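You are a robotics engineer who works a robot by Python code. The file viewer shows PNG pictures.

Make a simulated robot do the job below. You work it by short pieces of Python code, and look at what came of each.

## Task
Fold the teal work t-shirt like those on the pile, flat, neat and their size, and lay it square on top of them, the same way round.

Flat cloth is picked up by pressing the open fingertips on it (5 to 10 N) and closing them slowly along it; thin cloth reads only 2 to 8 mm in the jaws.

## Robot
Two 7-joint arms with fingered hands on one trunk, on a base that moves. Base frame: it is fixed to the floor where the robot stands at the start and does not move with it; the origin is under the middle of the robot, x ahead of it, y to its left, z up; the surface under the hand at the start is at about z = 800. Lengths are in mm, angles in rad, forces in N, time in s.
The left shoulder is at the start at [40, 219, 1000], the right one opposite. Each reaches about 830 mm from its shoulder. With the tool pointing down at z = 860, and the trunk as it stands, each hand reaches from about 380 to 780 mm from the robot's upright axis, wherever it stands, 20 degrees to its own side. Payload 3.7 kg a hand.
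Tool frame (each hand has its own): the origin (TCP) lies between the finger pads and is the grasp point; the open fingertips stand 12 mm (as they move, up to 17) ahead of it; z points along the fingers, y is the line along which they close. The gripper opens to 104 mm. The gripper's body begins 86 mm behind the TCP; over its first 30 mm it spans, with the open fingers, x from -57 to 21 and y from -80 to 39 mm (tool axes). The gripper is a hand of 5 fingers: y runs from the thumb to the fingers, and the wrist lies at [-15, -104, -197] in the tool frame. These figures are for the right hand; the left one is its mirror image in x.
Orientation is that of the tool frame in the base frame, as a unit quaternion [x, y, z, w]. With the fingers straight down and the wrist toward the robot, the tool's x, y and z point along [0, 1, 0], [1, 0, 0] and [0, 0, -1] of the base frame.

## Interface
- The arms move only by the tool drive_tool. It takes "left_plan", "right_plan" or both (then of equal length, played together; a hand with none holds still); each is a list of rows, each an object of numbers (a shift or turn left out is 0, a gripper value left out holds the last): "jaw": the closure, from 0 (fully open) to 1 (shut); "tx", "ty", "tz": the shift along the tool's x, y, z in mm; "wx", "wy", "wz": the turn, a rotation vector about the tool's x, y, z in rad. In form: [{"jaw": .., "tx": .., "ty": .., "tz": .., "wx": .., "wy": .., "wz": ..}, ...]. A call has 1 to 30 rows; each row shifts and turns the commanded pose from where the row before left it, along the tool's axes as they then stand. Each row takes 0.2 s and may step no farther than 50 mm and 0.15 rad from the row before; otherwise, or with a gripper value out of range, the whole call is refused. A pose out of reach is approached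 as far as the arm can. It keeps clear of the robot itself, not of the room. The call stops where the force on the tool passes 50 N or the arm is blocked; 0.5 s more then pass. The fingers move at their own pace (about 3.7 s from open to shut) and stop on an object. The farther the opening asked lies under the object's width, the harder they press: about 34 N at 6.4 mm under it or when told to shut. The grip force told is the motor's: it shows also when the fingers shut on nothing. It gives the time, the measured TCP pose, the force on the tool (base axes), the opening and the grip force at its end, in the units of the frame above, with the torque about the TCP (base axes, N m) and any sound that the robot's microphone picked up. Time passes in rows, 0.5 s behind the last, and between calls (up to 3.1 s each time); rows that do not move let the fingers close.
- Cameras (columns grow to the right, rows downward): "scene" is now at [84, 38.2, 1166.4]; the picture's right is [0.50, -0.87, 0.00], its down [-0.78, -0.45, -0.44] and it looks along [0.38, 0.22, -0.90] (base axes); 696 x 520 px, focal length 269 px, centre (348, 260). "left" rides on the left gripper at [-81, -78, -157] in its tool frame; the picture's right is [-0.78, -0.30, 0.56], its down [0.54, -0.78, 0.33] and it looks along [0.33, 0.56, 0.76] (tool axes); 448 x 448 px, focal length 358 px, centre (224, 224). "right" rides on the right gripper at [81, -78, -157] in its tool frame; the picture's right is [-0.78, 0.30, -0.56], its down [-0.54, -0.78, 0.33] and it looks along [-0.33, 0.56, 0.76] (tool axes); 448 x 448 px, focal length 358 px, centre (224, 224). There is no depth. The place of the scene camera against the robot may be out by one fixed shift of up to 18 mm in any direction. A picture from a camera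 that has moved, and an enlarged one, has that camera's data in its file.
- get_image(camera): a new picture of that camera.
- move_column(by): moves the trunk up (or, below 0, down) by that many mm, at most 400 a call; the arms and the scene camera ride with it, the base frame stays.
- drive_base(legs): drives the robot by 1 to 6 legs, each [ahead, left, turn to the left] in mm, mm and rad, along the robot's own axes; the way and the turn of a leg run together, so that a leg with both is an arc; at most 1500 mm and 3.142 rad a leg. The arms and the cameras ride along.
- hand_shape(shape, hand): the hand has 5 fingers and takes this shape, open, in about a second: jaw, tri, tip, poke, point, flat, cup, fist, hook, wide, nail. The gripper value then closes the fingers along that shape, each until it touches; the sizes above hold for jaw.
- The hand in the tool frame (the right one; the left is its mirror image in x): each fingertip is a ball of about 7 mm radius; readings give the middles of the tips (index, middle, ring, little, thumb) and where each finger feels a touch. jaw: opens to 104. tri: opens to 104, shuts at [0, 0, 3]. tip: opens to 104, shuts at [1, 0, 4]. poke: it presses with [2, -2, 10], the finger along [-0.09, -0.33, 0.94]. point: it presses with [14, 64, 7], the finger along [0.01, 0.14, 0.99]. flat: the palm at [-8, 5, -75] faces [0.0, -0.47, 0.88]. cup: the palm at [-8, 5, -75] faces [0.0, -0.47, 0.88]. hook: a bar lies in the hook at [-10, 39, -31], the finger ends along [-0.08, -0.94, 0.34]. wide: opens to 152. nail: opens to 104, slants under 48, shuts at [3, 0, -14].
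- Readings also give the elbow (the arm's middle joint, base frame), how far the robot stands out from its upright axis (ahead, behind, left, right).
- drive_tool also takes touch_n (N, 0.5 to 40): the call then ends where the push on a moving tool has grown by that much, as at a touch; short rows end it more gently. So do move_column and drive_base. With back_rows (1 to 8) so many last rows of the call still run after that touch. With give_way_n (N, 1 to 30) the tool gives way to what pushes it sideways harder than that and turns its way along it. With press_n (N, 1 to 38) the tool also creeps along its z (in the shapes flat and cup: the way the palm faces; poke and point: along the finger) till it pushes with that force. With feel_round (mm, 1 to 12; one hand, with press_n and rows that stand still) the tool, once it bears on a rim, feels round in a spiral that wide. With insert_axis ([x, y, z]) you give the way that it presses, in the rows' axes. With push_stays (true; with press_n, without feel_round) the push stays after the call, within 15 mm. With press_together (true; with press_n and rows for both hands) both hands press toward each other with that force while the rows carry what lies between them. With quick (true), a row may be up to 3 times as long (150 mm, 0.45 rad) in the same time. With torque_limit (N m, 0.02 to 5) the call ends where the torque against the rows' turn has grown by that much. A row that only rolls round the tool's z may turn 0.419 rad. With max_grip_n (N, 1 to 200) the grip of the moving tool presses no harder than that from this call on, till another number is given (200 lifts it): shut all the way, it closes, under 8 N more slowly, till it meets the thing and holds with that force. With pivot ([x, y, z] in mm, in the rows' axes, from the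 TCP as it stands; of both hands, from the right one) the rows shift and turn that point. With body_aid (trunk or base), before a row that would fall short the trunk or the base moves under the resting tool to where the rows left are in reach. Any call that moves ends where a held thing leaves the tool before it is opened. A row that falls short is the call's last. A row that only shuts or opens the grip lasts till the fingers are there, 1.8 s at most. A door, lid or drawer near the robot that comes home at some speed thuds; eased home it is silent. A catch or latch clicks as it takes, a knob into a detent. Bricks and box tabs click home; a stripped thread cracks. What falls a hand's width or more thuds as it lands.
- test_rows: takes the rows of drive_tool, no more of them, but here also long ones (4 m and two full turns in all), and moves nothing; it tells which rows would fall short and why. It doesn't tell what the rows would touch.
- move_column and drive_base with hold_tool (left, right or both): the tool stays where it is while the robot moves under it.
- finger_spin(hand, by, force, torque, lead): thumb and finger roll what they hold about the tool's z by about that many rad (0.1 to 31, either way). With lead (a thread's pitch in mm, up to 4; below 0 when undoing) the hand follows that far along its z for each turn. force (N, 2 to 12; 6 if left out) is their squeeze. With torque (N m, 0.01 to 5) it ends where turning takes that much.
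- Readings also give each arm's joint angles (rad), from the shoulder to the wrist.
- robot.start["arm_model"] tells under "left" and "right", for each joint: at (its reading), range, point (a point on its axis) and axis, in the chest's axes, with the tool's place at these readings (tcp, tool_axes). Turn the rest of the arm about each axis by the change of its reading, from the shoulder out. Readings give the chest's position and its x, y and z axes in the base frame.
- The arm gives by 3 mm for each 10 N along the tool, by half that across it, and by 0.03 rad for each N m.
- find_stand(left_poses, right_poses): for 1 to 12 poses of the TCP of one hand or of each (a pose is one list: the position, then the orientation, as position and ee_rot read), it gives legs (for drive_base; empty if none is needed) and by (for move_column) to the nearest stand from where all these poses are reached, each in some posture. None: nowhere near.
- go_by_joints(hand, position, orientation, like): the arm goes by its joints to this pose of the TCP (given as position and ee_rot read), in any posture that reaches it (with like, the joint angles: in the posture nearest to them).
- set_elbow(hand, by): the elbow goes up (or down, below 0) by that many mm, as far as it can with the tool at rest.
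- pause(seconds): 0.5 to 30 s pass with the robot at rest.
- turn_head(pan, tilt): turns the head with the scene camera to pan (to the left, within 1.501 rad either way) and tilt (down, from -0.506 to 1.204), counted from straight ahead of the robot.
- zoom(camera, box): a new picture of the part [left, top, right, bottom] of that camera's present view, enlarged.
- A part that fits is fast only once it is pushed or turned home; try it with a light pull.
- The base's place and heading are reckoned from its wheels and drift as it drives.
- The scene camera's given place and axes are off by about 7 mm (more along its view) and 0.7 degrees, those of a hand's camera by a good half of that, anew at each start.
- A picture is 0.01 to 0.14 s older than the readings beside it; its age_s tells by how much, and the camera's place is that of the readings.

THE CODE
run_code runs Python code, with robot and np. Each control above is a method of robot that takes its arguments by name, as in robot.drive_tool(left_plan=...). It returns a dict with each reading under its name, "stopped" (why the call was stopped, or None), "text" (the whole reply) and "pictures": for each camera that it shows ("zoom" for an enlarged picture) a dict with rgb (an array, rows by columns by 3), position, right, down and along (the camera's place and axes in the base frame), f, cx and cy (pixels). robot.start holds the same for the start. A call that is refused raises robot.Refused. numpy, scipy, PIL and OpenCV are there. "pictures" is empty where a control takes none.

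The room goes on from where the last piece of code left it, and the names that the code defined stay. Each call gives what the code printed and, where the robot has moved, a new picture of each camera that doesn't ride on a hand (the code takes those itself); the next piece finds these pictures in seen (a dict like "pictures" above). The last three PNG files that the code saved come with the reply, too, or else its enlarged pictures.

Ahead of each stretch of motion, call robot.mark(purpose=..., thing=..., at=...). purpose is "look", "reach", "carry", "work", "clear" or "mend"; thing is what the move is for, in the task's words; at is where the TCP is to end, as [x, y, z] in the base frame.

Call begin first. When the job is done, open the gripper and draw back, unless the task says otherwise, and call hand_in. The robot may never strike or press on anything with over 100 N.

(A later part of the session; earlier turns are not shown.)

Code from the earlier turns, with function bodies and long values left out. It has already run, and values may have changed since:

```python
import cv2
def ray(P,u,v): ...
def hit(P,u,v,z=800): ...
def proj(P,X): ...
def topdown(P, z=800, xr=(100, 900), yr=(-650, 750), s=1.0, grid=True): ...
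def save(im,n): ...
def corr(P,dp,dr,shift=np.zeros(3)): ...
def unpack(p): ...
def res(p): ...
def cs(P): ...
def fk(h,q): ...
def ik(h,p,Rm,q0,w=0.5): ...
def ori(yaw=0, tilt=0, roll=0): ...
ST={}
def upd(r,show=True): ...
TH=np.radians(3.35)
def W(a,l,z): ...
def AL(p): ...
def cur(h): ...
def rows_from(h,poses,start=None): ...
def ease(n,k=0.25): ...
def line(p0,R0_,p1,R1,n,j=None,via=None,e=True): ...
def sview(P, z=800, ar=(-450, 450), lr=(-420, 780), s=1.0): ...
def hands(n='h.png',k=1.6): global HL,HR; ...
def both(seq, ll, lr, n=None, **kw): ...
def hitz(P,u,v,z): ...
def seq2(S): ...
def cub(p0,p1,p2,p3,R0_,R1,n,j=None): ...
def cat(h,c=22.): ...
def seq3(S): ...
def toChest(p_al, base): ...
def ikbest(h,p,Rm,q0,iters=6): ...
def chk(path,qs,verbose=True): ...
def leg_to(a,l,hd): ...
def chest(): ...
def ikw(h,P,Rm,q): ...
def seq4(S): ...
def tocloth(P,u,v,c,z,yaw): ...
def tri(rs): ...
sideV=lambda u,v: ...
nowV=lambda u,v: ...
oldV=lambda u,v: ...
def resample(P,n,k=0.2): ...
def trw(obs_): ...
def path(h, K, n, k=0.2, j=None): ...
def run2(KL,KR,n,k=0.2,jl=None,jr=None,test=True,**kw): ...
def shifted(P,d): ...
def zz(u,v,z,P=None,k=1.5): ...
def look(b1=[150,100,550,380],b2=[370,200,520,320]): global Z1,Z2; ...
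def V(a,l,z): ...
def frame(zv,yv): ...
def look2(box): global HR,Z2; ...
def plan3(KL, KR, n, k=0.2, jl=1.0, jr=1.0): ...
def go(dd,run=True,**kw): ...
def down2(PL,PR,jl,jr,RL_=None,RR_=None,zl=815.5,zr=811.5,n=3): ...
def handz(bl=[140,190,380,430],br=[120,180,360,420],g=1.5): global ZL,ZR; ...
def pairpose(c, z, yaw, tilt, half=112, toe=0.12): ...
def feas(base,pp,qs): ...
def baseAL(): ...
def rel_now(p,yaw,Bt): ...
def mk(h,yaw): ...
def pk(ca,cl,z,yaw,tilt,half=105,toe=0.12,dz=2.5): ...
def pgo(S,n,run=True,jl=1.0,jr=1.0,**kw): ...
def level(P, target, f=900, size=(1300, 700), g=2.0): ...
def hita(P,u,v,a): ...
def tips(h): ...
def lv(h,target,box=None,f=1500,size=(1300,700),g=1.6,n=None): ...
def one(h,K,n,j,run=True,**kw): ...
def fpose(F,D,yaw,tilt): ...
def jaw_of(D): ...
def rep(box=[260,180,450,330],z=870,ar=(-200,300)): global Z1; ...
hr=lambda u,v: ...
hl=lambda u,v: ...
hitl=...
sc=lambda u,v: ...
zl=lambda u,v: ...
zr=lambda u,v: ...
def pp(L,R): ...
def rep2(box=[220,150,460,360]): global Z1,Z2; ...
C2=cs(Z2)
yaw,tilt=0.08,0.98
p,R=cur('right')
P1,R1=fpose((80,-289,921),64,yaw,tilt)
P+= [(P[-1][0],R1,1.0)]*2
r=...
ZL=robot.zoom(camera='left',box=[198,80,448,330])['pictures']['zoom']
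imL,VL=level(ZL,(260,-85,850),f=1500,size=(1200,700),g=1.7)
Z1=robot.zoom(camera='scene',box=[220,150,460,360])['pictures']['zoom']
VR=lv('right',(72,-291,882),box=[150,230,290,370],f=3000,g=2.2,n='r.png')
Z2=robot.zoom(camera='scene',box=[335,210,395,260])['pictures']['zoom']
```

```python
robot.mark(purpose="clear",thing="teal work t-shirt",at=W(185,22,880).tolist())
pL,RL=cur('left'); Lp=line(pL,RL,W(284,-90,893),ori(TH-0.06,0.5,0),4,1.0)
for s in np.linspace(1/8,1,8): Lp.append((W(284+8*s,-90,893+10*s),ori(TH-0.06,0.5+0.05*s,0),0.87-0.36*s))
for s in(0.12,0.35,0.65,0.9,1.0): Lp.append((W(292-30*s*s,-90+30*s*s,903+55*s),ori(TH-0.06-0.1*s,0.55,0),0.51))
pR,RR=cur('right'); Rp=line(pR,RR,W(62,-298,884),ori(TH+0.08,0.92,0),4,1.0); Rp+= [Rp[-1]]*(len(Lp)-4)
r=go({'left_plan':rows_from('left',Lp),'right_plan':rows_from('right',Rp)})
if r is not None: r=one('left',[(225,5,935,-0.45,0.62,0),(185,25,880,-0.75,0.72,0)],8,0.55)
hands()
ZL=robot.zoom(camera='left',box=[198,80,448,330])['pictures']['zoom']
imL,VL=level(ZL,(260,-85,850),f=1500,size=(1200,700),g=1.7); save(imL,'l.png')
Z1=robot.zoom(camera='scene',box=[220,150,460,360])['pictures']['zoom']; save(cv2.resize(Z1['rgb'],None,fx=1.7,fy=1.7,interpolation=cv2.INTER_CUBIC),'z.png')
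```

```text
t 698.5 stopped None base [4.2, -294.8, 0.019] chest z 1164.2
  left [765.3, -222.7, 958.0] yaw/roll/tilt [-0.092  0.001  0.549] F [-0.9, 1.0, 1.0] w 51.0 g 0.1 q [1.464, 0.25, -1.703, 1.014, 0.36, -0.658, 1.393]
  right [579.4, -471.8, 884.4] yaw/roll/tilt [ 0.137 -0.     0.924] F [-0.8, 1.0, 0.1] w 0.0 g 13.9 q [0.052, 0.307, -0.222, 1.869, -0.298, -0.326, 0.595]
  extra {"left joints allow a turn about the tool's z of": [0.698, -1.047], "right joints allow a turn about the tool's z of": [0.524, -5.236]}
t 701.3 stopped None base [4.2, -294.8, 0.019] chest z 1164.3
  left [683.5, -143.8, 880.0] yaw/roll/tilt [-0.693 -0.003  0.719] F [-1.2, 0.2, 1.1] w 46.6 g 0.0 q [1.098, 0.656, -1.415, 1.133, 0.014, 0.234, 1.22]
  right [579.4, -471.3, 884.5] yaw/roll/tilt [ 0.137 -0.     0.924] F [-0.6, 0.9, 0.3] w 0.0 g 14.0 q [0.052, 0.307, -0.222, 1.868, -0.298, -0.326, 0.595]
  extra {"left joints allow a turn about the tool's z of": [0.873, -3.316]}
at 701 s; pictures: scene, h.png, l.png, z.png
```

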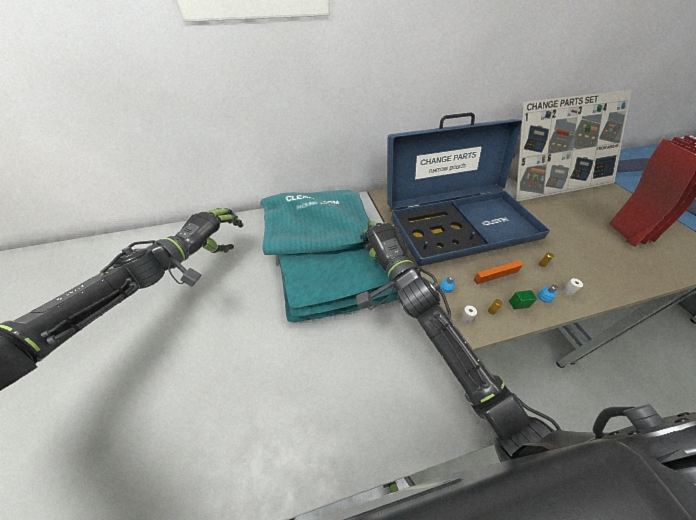

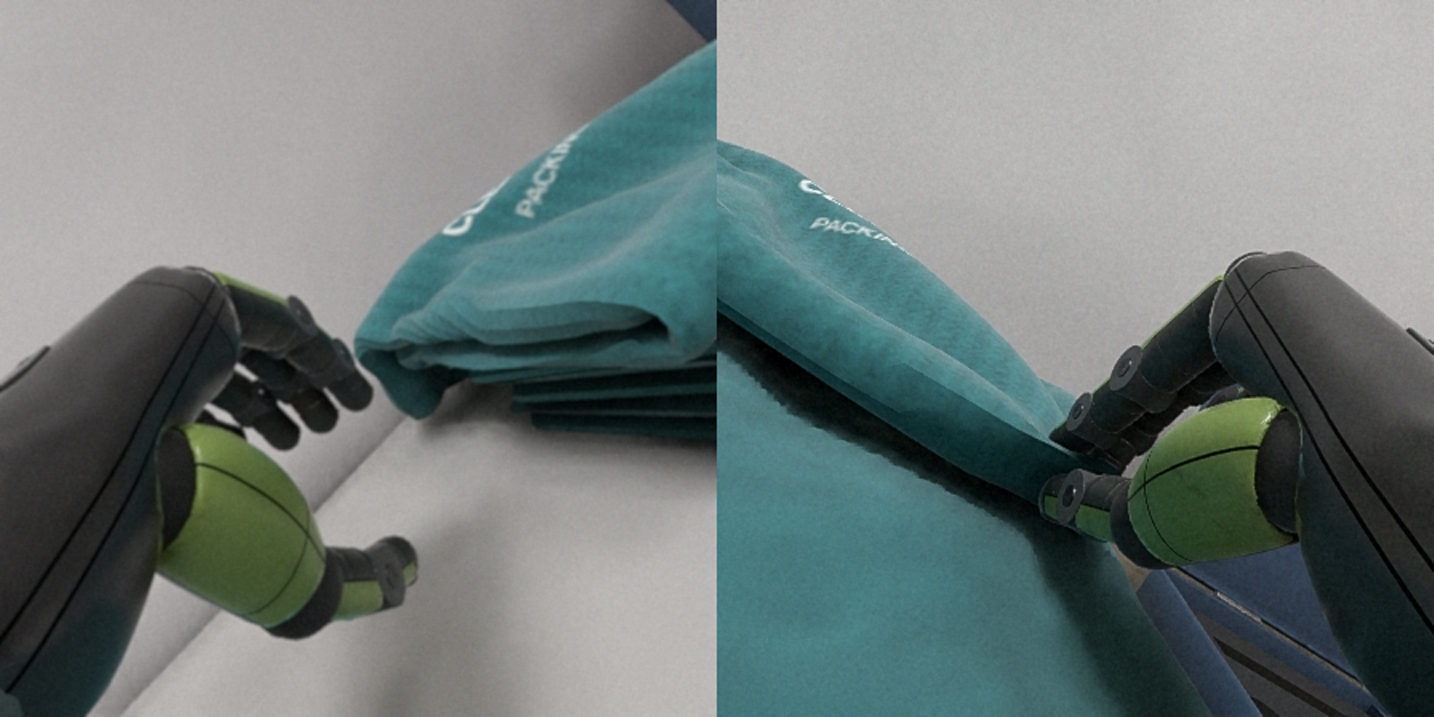

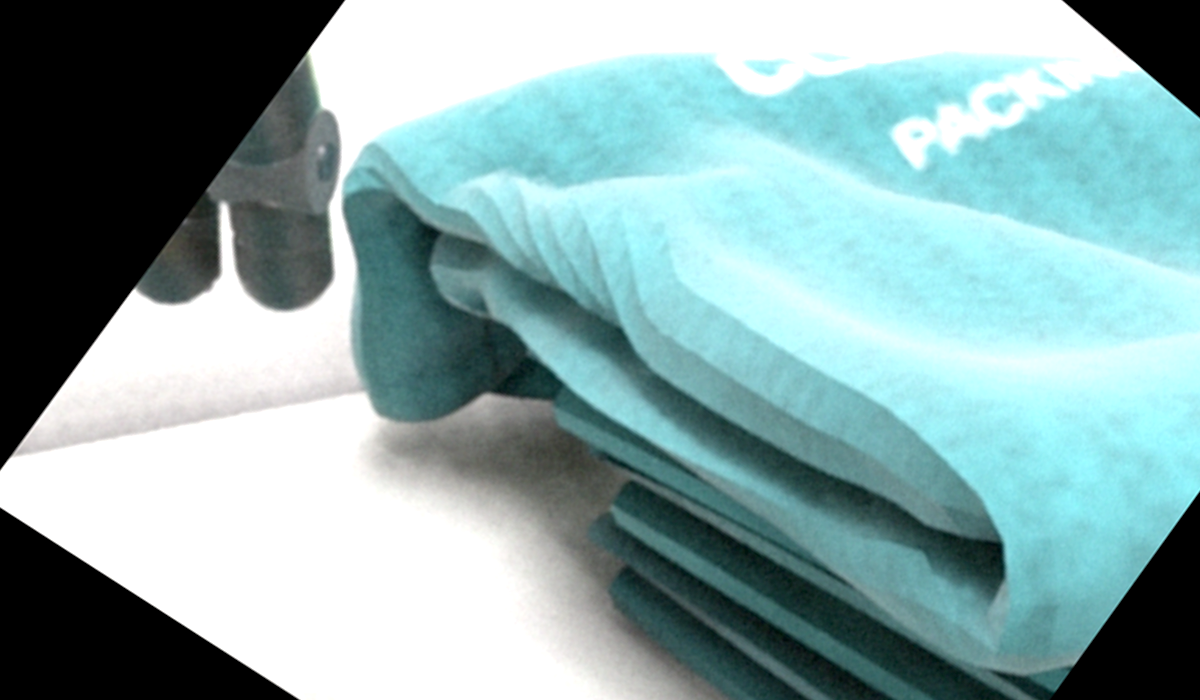

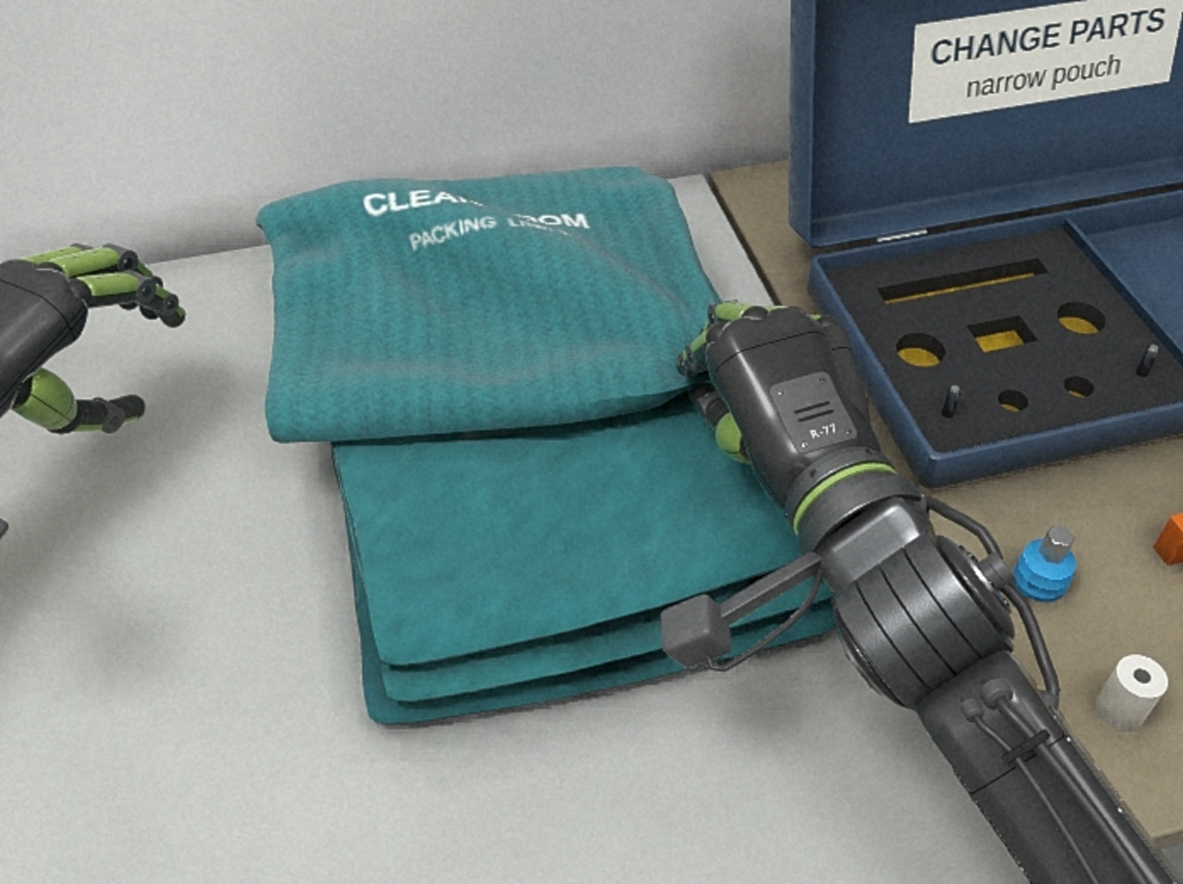

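```python
ZL2=robot.zoom(camera='left',box=[215,170,335,290])['pictures']['zoom']
imL,VL2=level(ZL2,(275,-70,850),f=3200,size=(1200,800),g=3.0); save(imL,'l.png')
for l in(-55,-65,-75,-85,-100):
    print(l,'ball',hitl(VL,455,280,l),'crest',hitl(VL,375,145,l),'tip',hitl(VL,400,420,l),'nose',hitl(VL,1000,600,l),'hem edge',hitl(VL,540,397,l))
print('nose',trw([(VL,998,650),(cs(Z1),272/1.7,437/1.7)]),'crest',trw([(VL,345,195),(cs(Z1),257/1.7,215/1.7)]))
```

```text
-55 ball [266. -55. 868.] crest [301. -55. 890.] tip [295. -55. 829.] nose [123. -55. 861.] hem edge [234. -55. 854.]
-65 ball [286. -65. 862.] crest [323. -65. 885.] tip [316. -65. 820.] nose [132. -65. 854.] hem edge [251. -65. 846.]
-75 ball [305. -75. 856.] crest [345. -75. 881.] tip [338. -75. 811.] nose [140. -75. 848.] hem edge [268. -75. 839.]
-85 ball [325. -85. 850.] crest [368. -85. 876.] tip [360. -85. 802.] nose [149. -85. 841.] hem edge [285. -85. 832.]
-100 ball [ 354. -100.  841.] crest [ 401. -100.  869.] tip [ 392. -100.  789.] nose [ 162. -100.  831.] hem edge [ 310. -100.  821.]
nose (array([113., -46., 860.]), [2, 2]) crest (array([318., -56., 874.]), [2, 2])
at 701 s; pictures: l.png
```

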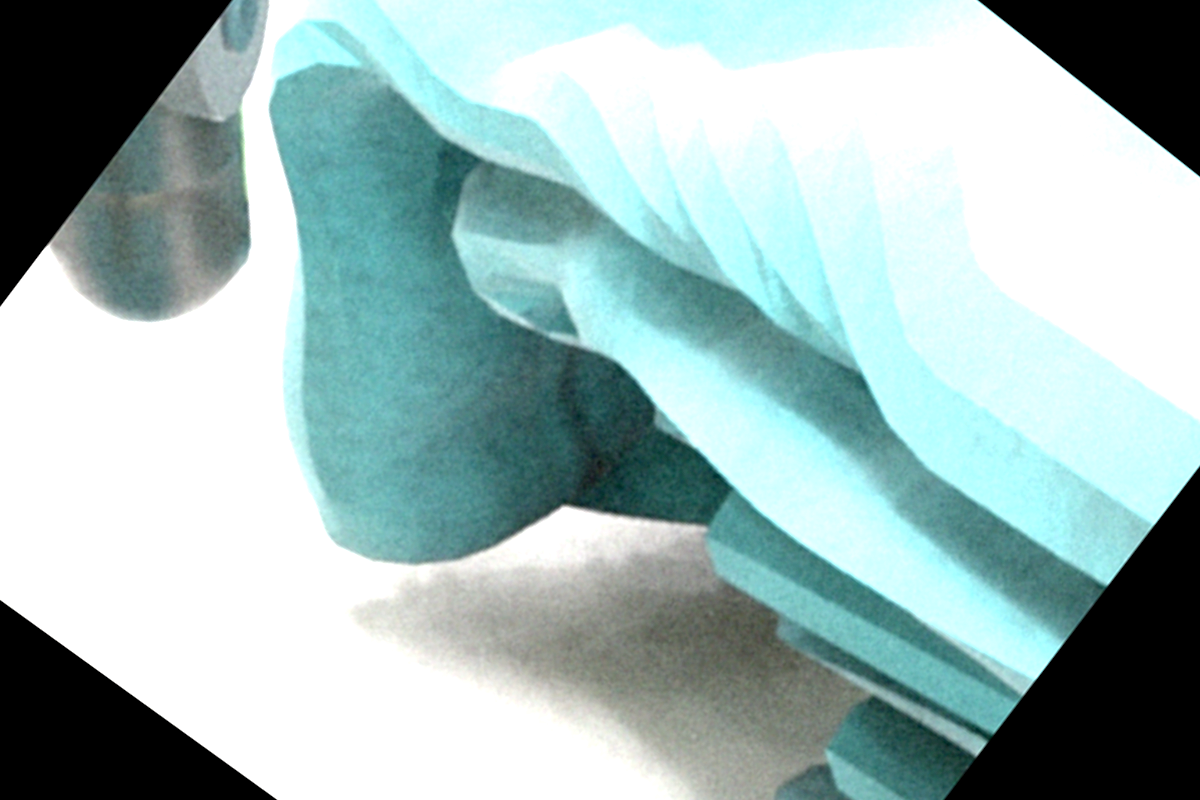

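```python
qs={h:np.array(ST[h+'_joint angles']) for h in('left','right')}
Rr=(62,-298,884,0.08,0.92)
poses={'pre':pp((245,-15,850,-0.8,0.95),Rr),'clamp':pp((280,-72,862,-0.8,0.95),Rr),'clamp.6':pp((280,-72,862,-0.6,0.95),Rr),'lift':pp((290,-45,990,-0.6,0.8),Rr),'noseL':pp((140,-60,868,-0.2,0.95),Rr),'end':pp((-50,-100,885,-0.12,0.6),(-50,-335,878,0.12,0.6))}
for base in[(-501,-87,-0.04,1164),(-501,-87,-0.15,1164),(-501,-87,-0.22,1150),(-501,-87,-0.15,1125)]:
    print(base)
    for k_,v in poses.items():
        o=feas(base,v,qs)
        print('  ',k_,[(h,np.round(o[h][1],1).tolist(),np.round(o[h][2],2).tolist(),round(float(o[h][0][3]),2)) for h in o])
```

```text
(-501, -87, -0.04, 1164)
   pre [('left', 9.3, 0.1, 0.13), ('right', 0.0, 0.66, 1.86)]
   clamp [('left', 30.7, 0.1, 0.13), ('right', 0.0, 0.66, 1.86)]
   clamp.6 [('left', 11.5, 0.1, 0.13), ('right', 0.0, 0.66, 1.86)]
   lift [('left', 0.0, 0.67, 0.7), ('right', 0.0, 0.66, 1.86)]
   noseL [('left', 0.0, 0.77, 1.46), ('right', 0.0, 0.66, 1.86)]
   end [('left', 0.0, 0.39, 2.12), ('right', 0.0, 0.25, 2.26)]
(-501, -87, -0.15, 1164)
   pre [('left', 0.0, 0.42, 0.45), ('right', 0.0, 0.7, 1.77)]
   clamp [('left', 13.5, 0.1, 0.13), ('right', 0.0, 0.7, 1.77)]
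   clamp.6 [('left', 0.0, 0.42, 0.45), ('right', 0.0, 0.7, 1.77)]
   lift [('left', 0.0, 0.9, 0.93), ('right', 0.0, 0.7, 1.77)]
   noseL [('left', 0.0, 0.89, 1.56), ('right', 0.0, 0.7, 1.77)]
   end [('left', 0.0, 0.32, 2.19), ('right', 0.0, 0.32, 2.19)]
(-501, -87, -0.22, 1150)
   pre [('left', 0.0, 0.69, 0.73), ('right', 0.0, 0.69, 1.75)]
   clamp [('left', 0.0, 0.25, 0.29), ('right', 0.0, 0.69, 1.75)]
   clamp.6 [('left', 0.0, 0.7, 0.73), ('right', 0.0, 0.69, 1.75)]
   lift [('left', 0.0, 1.03, 1.07), ('right', 0.0, 0.69, 1.75)]
   noseL [('left', 0.0, 0.85, 1.66), ('right', 0.0, 0.69, 1.75)]
   end [('left', 0.0, 0.24, 2.27), ('right', 0.0, 0.34, 2.17)]
(-501, -87, -0.15, 1125)
   pre [('left', 0.0, 0.67, 0.71), ('right', 0.0, 0.65, 1.87)]
   clamp [('left', 1.2, 0.11, 0.14), ('right', 0.0, 0.65, 1.87)]
   clamp.6 [('left', 0.0, 0.66, 0.7), ('right', 0.0, 0.65, 1.87)]
   lift [('left', 0.0, 0.95, 0.98), ('right', 0.0, 0.65, 1.87)]
   noseL [('left', 0.0, 0.85, 1.67), ('right', 0.0, 0.65, 1.87)]
   end [('left', 0.0, 0.24, 2.27), ('right', 0.0, 0.25, 2.27)]
at 701 s; pictures: none, as the robot has not moved
```

```python
robot.mark(purpose="mend",thing="teal work t-shirt",at=W(280,-72,862).tolist())
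r=upd(robot.drive_base(legs=[leg_to(-501,-87,-0.21)],hold_tool='both'))
print(baseAL())
r=one('left',[(236,-6,852,-0.7,0.95,0)],6,0.47)
hands()
VL=lv('left',(265,-70,852),box=[170,130,410,370],f=2400,size=(1300,800),g=2.6,n='l.png')
print(AL(VL['position']),VL['position'][2],[np.r_[AL(t),t[2]].round() for t in tips('left')])
```

```text
t 703.3 stopped None base [2.4, -293.5, -0.152] chest z 1164.0
  left [683.6, -145.4, 879.7] yaw/roll/tilt [-0.699 -0.005  0.721] F [-1.0, 0.4, 1.0] w 46.6 g 0.1 q [0.923, 0.918, -1.229, 1.332, 0.063, 0.166, 1.145]
  right [577.9, -473.1, 884.4] yaw/roll/tilt [ 0.13  -0.008  0.919] F [-0.6, 1.0, 0.2] w 0.0 g 14.0 q [0.218, 0.255, -0.424, 1.74, -0.293, -0.318, 0.592]
[-503.276  -85.838   -0.21 ]
t 705.0 stopped None base [2.4, -293.4, -0.152] chest z 1164.0
  left [736.0, -170.5, 852.4] yaw/roll/tilt [-0.648  0.     0.946] F [-1.7, 0.6, 1.0] w 53.0 g 0.0 q [0.75, 0.578, -0.852, 0.904, 0.058, 0.436, 0.834]
  right [577.8, -473.1, 884.5] yaw/roll/tilt [ 0.131 -0.006  0.917] F [-0.7, 1.0, 0.1] w 0.0 g 14.1 q [0.216, 0.255, -0.424, 1.742, -0.293, -0.319, 0.592]
  extra {"left joints allow a turn about the tool's z of": [0.698, -1.396]}
[51.498 44.667] 881.9 [array([251., -25., 878.]), array([261., -13., 877.]), array([270.,   1., 879.]), array([273.,  19., 889.]), array([224.,   7., 822.])]
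at 705 s; pictures: scene, h.png, l.png
```

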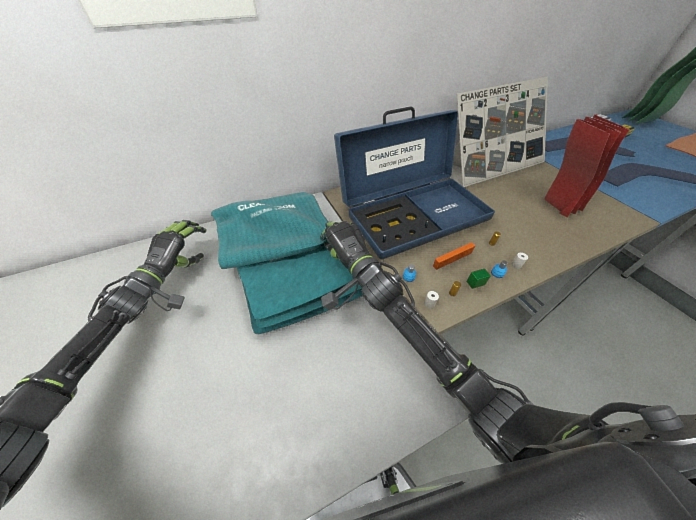

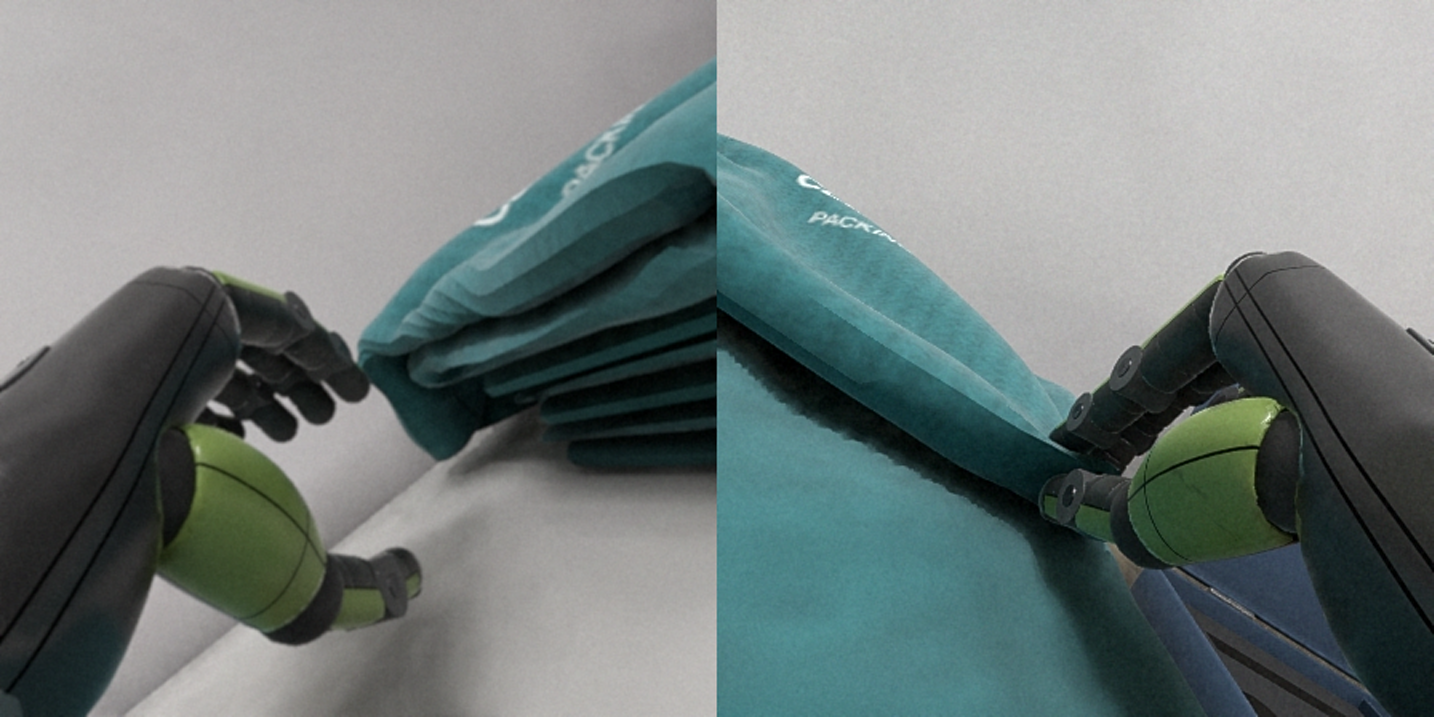

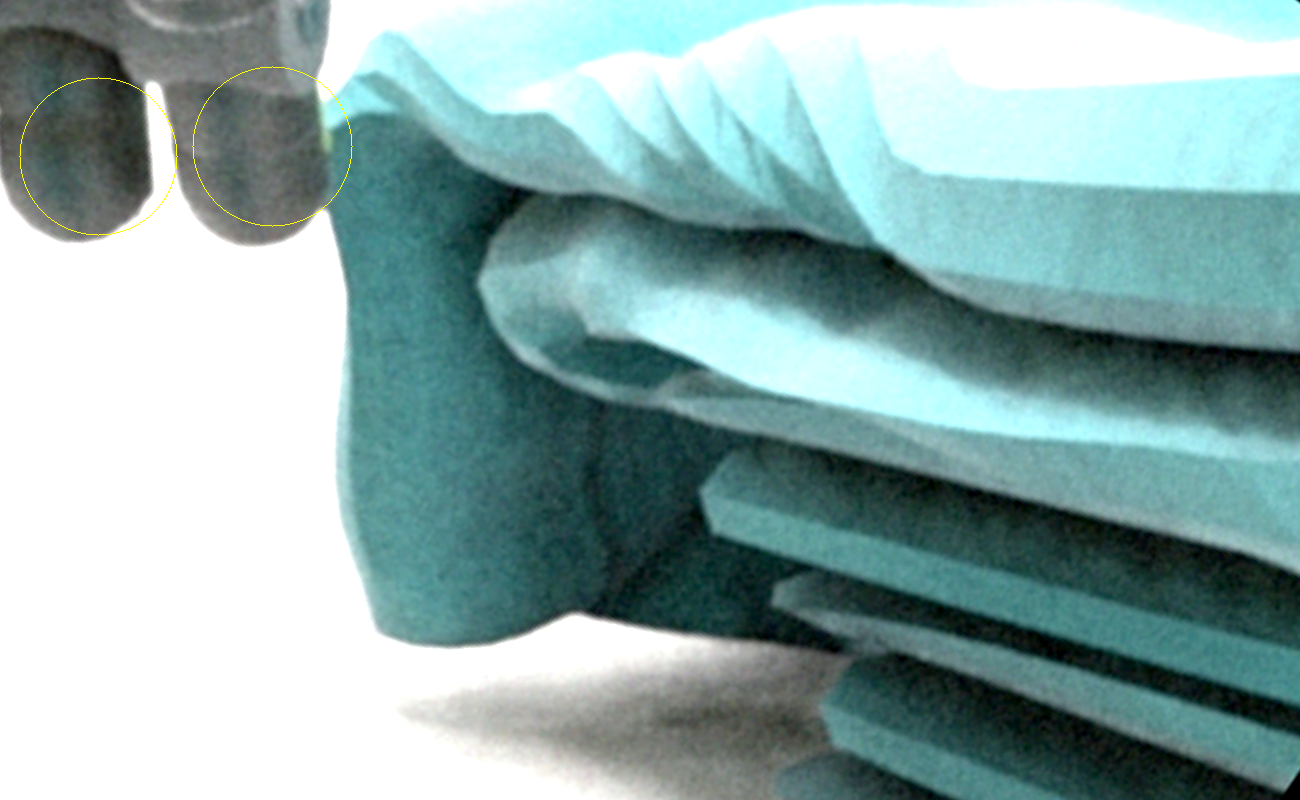

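```python
print('loop tip',trw([(VL2,455,232),(VL,480,285)]))
print('loop inner',trw([(VL2,575,335),(VL,590,333)]))
print('pile corner',trw([(VL2,708,535),(VL,702,490)]))
print('crest',trw([(VL2,310,20),(VL,385,33)]))
print('top notch',trw([(VL2,545,125),(VL,548,115)]))
print('top kink',trw([(VL2,860,370),(VL,878,248)]))
print('stub tip',trw([(VL2,335,540),(VL,378,630)]))
for l in(-60,-70,-80): print(l,'loop bottom',hitl(VL,610,400,l),'top',hitl(VL,640,55,l),'top edge bottom',hitl(VL,600,195,l))
```

```text
loop tip (array([301., -67., 861.]), [0, 0])
loop inner (array([271., -66., 858.]), [1, 1])
pile corner (array([247., -66., 846.]), [0, 0])
crest (array([285., -47., 889.]), [2, 2])
top notch (array([266., -59., 881.]), [0, 0])
top kink (array([217., -63., 870.]), [1, 1])
stub tip (array([343., -71., 813.]), [0, 0])
-60 loop bottom [254. -60. 854.] top [248. -60. 886.] top edge bottom [256. -60. 873.]
-70 loop bottom [274. -70. 851.] top [267. -70. 887.] top edge bottom [276. -70. 872.]
-80 loop bottom [293. -80. 848.] top [286. -80. 887.] top edge bottom [296. -80. 872.]
at 705 s; pictures: none, as the robot has not moved
```

```python
def tpose(T,D,yaw,tilt):
    R=ori(TH+yaw,tilt,0); return W(*T)-R@np.array([0,-D/2,3.0]),R
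yaw,tilt=-0.75,0.95
p,R=cur('left'); P=[]
Pm,Rm_=tpose((262,-35,839),74,yaw,tilt); P1,R1=tpose((290,-83,839),74,yaw,tilt)
for s in(0.15,0.45,0.8): P.append((p+(Pm-p)*s,Rm_,jaw_of(74)))
for s in(0.1,0.4,0.7,0.92,1.0): P.append((Pm+(P1-Pm)*s,R1,jaw_of(74)))
for s in np.linspace(1/9,1,9):
    D=74-48*s; P.append((*tpose((290+2*s,-83-2*s,839+13*s),D,yaw,tilt),jaw_of(D)))
P+= [(P[-1][0],R1,1.0)]*2
r=go({'left_plan':rows_from('left',P)},max_grip_n=14)
hands()
VL=lv('left',(290,-85,860),box=[170,170,390,390],f=2400,size=(1300,800),g=2.6,n='l.png')
```

```text
max step 21.3 0.043 left hand would fall short: row 6, 7, 8 (row 6: joint 4 at its end (1 is at the shoulder); short by 12.0 mm and 0.0 rad; the last pose is in reach with the trunk moved by -50.0 mm; with body_aid the robot looks for a place from which the rows are in reach)
left fingertips at the last pose, as now bent (base frame): [[814.0, -268.0, 890.0], [825.0, -255.0, 890.0], [833.0, -241.0, 892.0], [837.0, -223.0, 902.0], [787.0, -237.0, 834.0]]
at 705 s; pictures: scene, h.png, l.png
```

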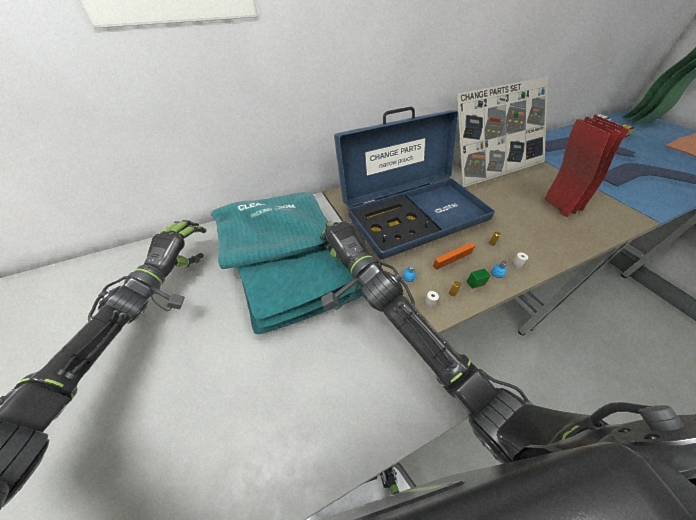

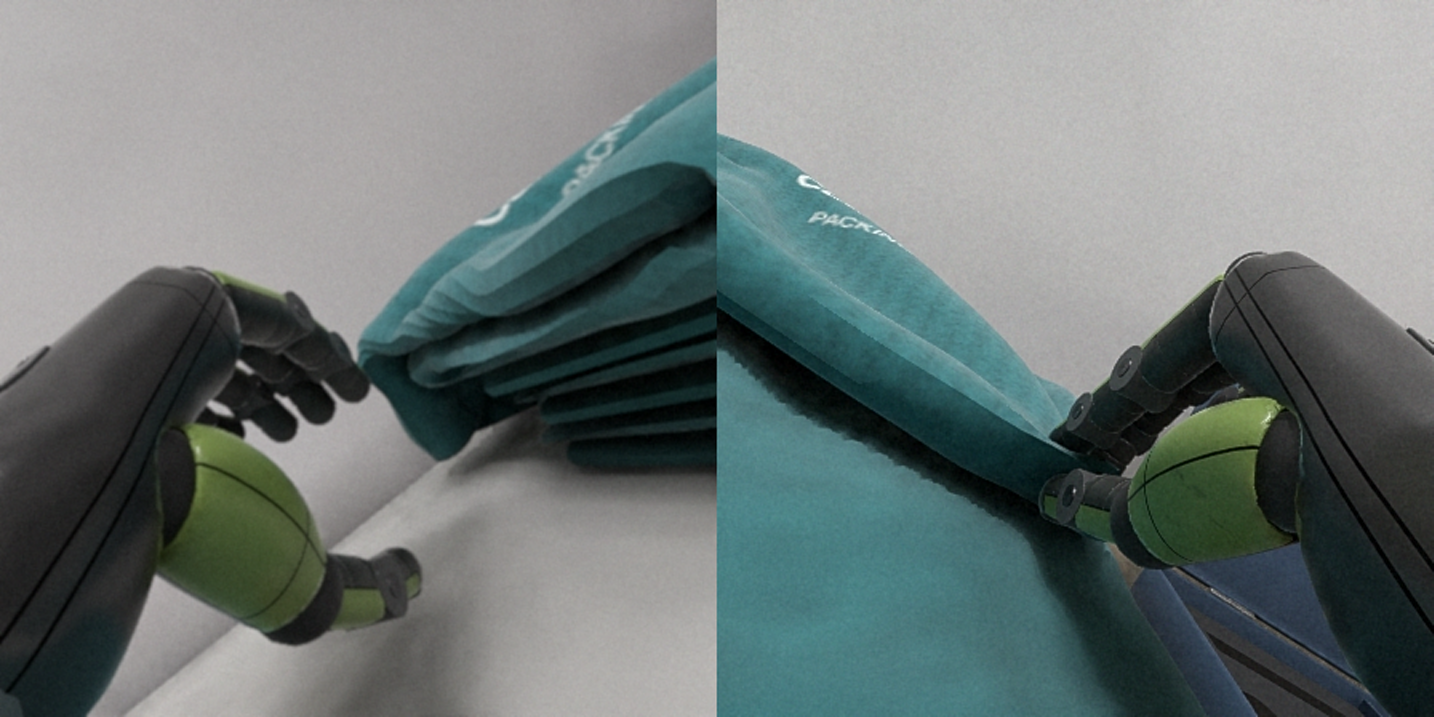

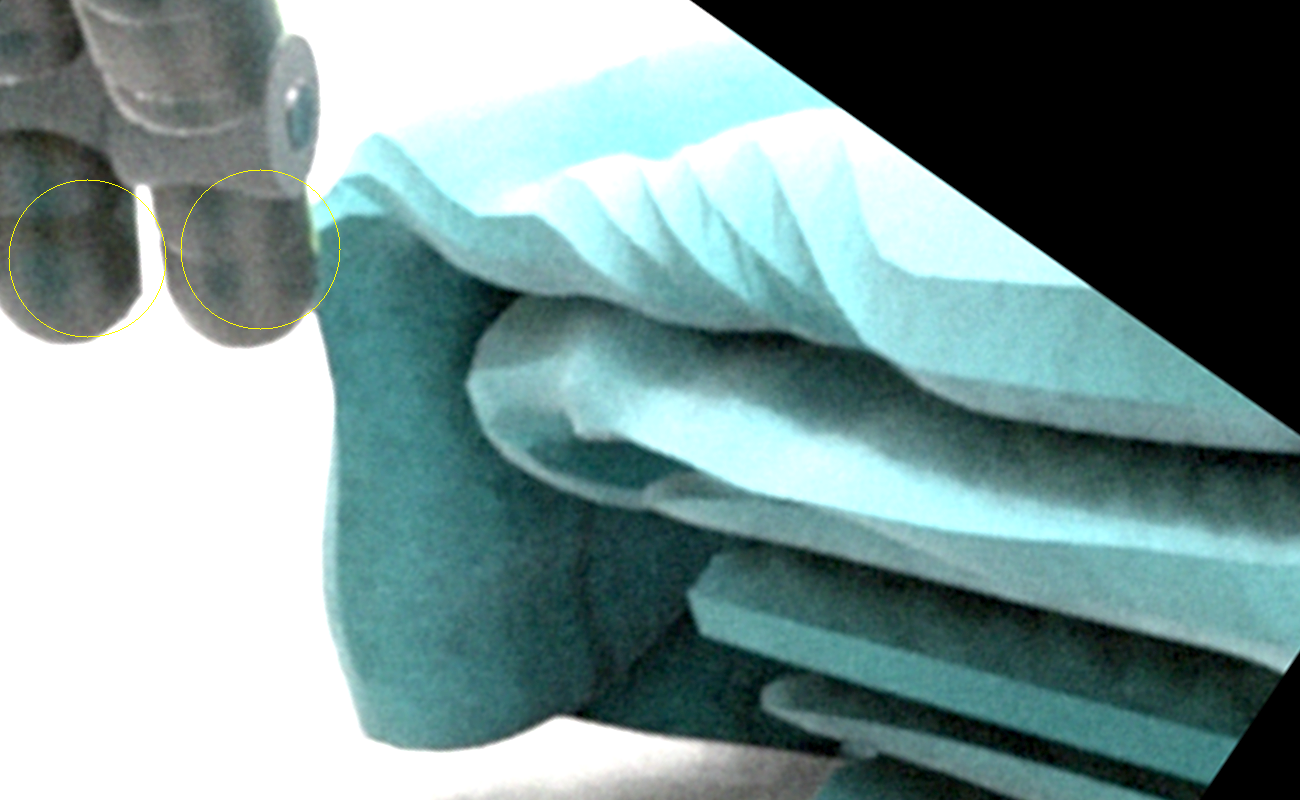

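```python
r=upd(robot.move_column(by=-50,hold_tool='both'))
yaw,tilt=-0.72,0.95
p,R=cur('left'); P=[]
Pm,Rm_=tpose((260,-35,839),74,yaw,tilt); P1,R1=tpose((289,-82,839),74,yaw,tilt)
for s in(0.15,0.45,0.8): P.append((p+(Pm-p)*s,Rm_,jaw_of(74)))
for s in(0.1,0.4,0.7,0.92,1.0): P.append((Pm+(P1-Pm)*s,R1,jaw_of(74)))
for s in np.linspace(1/9,1,9):
    D=74-48*s; P.append((*tpose((289+2*s,-82-2*s,839+13*s),D,yaw,tilt),jaw_of(D)))
P+= [(P[-1][0],R1,1.0)]*2
r=go({'left_plan':rows_from('left',P)},max_grip_n=14)
hands()
VL=lv('left',(290,-85,860),box=[170,170,390,390],f=2400,size=(1300,800),g=2.6,n='l.png')
```

```text
t 706.4 stopped the arm was blocked (right forearm on something outside, right, 0.80 m up); the commanded pose is now the measured one base [2.3, -293.5, -0.152] chest z 1137.5
  left [735.2, -170.4, 853.0] yaw/roll/tilt [-0.645  0.001  0.948] F [-1.6, 0.7, 1.2] w 53.1 g 0.1 q [0.759, 0.627, -0.85, 1.009, 0.03, 0.361, 0.895]
  right [577.3, -473.2, 885.5] yaw/roll/tilt [ 0.131 -0.006  0.917] F [-0.8, 1.0, -0.1] w 0.0 g 13.6 q [0.257, 0.29, -0.449, 1.808, -0.246, -0.408, 0.592]
  extra {'the right forearm leant on something, up to 65 N': '', 'stops so far': 1}
t 711.7 stopped None base [2.3, -293.4, -0.152] chest z 1136.1
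  left [799.2, -248.4, 863.5] yaw/roll/tilt [-0.662 -0.003  0.949] F [-1.0, 0.6, 2.1] w 11.2 g 13.5 q [1.063, 0.251, -0.976, 0.354, -0.007, 0.564, 0.922]
  right [576.0, -472.6, 885.8] yaw/roll/tilt [ 0.13  -0.008  0.919] F [-0.7, 0.9, 0.0] w 0.0 g 14.2 q [0.258, 0.291, -0.45, 1.808, -0.244, -0.412, 0.59]
  extra {'left_mean force': [-0.9, 0.42, 2.04], 'right_mean force': [-0.58, 0.86, -0.03], "left joints allow a turn about the tool's z of": [0.0, -1.222], 'the right forearm leant on something, up to 31 N': '', 'stops so far': 1}
at 712 s; pictures: scene, h.png, l.png
```

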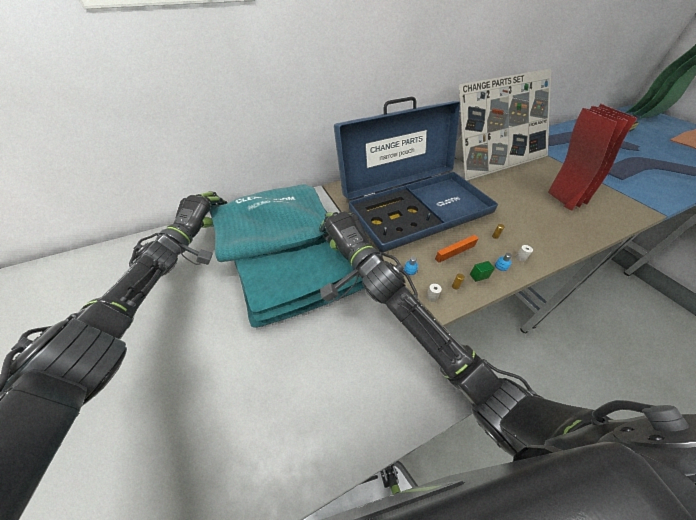

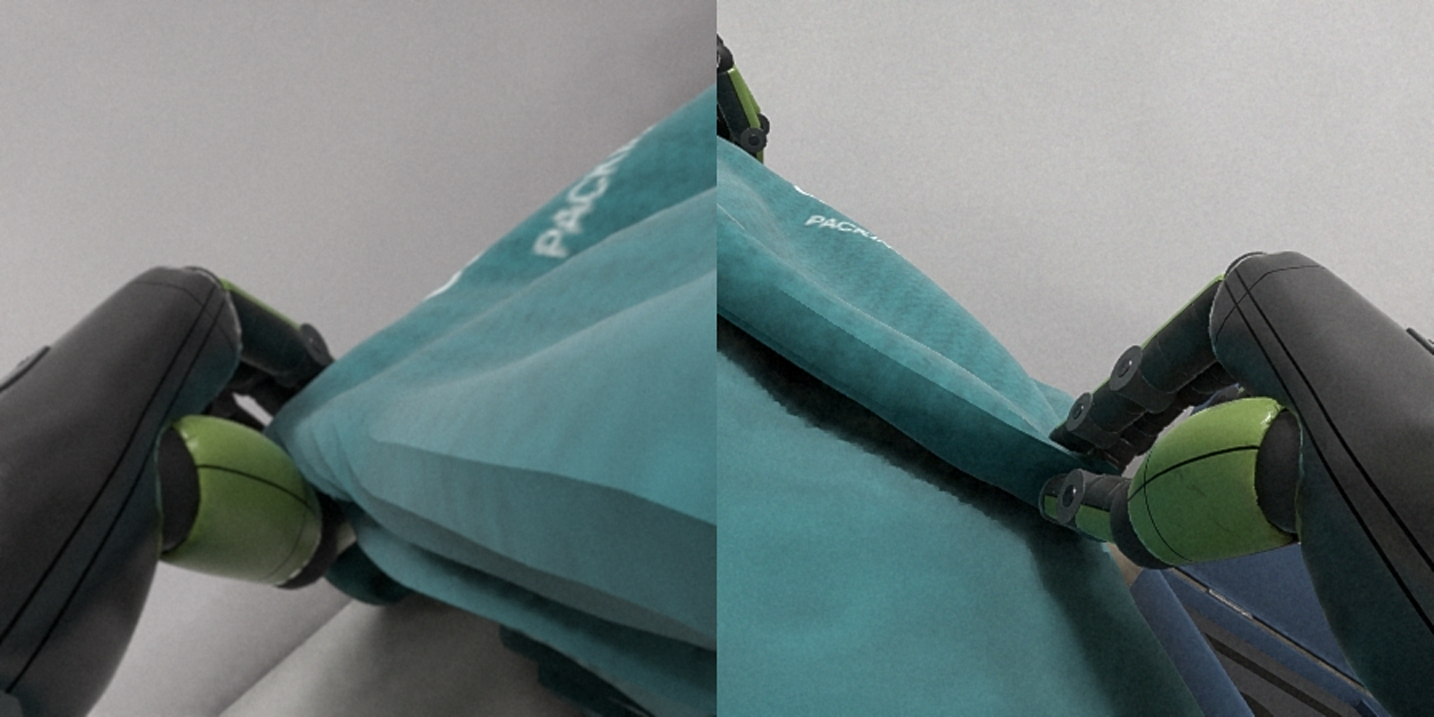

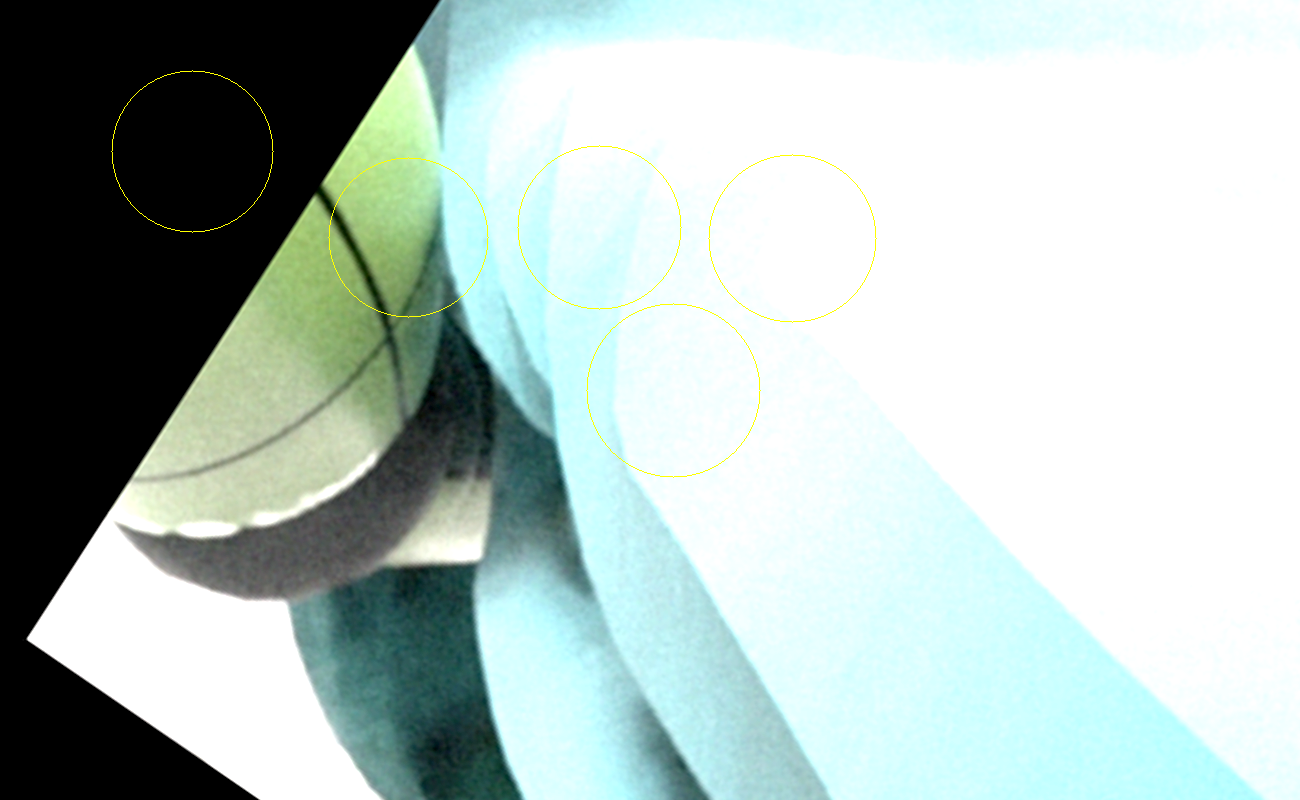

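```python
print({k:v for k,v in ST.items() if 'elbow' in k})
robot.mark(purpose="mend",thing="teal work t-shirt",at=cur('right')[0].tolist())
r=upd(robot.set_elbow(hand='right',by=110))
print({k:(np.r_[AL(v),v[2]].round()) for k,v in ST.items() if 'elbow' in k})
print(r['text'][:600])
```

```text
{'left_elbow': [361.1, -63.0, 995.0], 'right_elbow': [92.7, -612.9, 844.9]}
t 713.9 stopped None base [2.3, -293.4, -0.152] chest z 1136.6
  left [801.5, -250.0, 862.5] yaw/roll/tilt [-0.663 -0.002  0.946] F [-1.3, 1.0, 2.0] w 10.2 g 14.2 q [1.061, 0.253, -0.974, 0.361, -0.007, 0.562, 0.918]
  right [576.8, -473.6, 884.5] yaw/roll/tilt [ 0.132 -0.004  0.918] F [-0.5, 1.0, 0.2] w 0.0 g 14.1 q [0.75, 0.698, -1.223, 1.813, -0.707, -0.745, 1.663]
  extra {'the right forearm leant on something, up to 26 N': '', 'stops so far': 1}
{'left_elbow': array([-132.,  124.,  995.]), 'right_elbow': array([-373., -532.,  955.])}
time: 713.9
left_position: [801.5, -250.0, 862.5]
left_ee_rot: [0.8, 0.391, 0.199, 0.41]
left_wrist_force: [-1.3, 1.0, 2.0]
left_torque: [0.06, 0.06, 0.14]
left_grip_width: 10.2
left_gripper_force: 14.2
left_shape: jaw
left_fingertips: [[-6.3, 13.3, 3.2], [10.2, 12.1, 2.8], [26.8, 8.5, 0.6], [43.0, 10.0, -11.2], [-0.6, -4.1, -0.1]]
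left_joint angles: [1.061, 0.253, -0.974, 0.361, -0.007, 0.562, 0.918]
left_elbow: [361.2, -62.1, 994.9]
right_position: [576.8, -473.6, 884.5]
right_ee_rot: [0.59, 0.675, 0.332, 0.293]
right_wrist_force: [-0.5, 1.0, 0.2]
right_torque: [-0.01, 0.01, -0.07]
right_gri
at 714 s; pictures: scene
```

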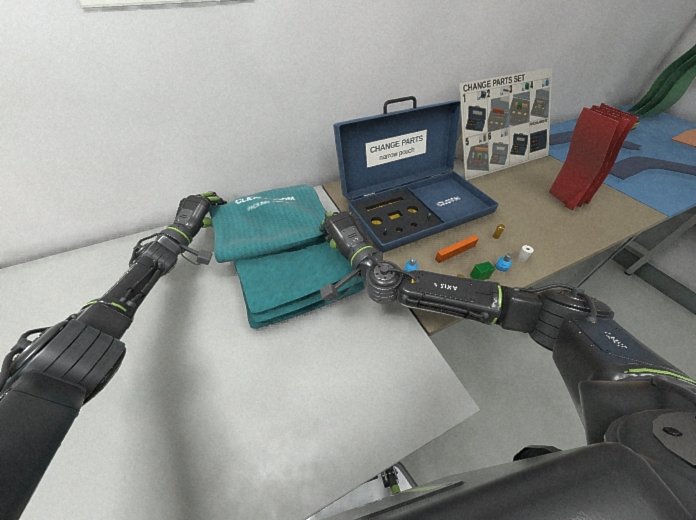

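```python
robot.mark(purpose="mend",thing="teal work t-shirt",at=W(300,-76,1002).tolist())
r=go(plan3([(297,-82,925,-0.68,0.9,0),(301,-76,1002,-0.6,0.8,0)],[(66,-294,887,0.1,0.92,0),(88,-272,894,0.2,0.92,0)],12))
print({k:(np.r_[AL(v),v[2]].round()) for k,v in ST.items() if 'elbow' in k})
hands()
Z1=robot.zoom(camera='scene',box=[160,130,400,340])['pictures']['zoom']; save(cv2.resize(Z1['rgb'],None,fx=1.7,fy=1.7,interpolation=cv2.INTER_CUBIC),'z.png')
```

```text
t 717.4 stopped None base [2.4, -293.5, -0.152] chest z 1136.6
  left [801.9, -235.6, 1003.3] yaw/roll/tilt [-0.543  0.002  0.803] F [-1.4, 0.4, 0.0] w 10.2 g 14.4 q [1.436, 0.593, -1.557, 1.031, 0.15, -0.052, 1.36]
  right [604.8, -446.9, 894.2] yaw/roll/tilt [0.252 0.    0.92 ] F [-1.0, 0.5, -0.1] w 0.0 g 14.1 q [0.819, 0.639, -1.218, 1.702, -0.681, -0.571, 1.672]
  extra {"left joints allow a turn about the tool's z of": [0.698, -2.094], "right joints allow a turn about the tool's z of": [2.793, -5.236], 'stops so far': 1}
{'left_elbow': array([-116.,  221., 1101.]), 'right_elbow': array([-350., -520.,  961.])}
at 719 s; pictures: scene, h.png, z.png
```

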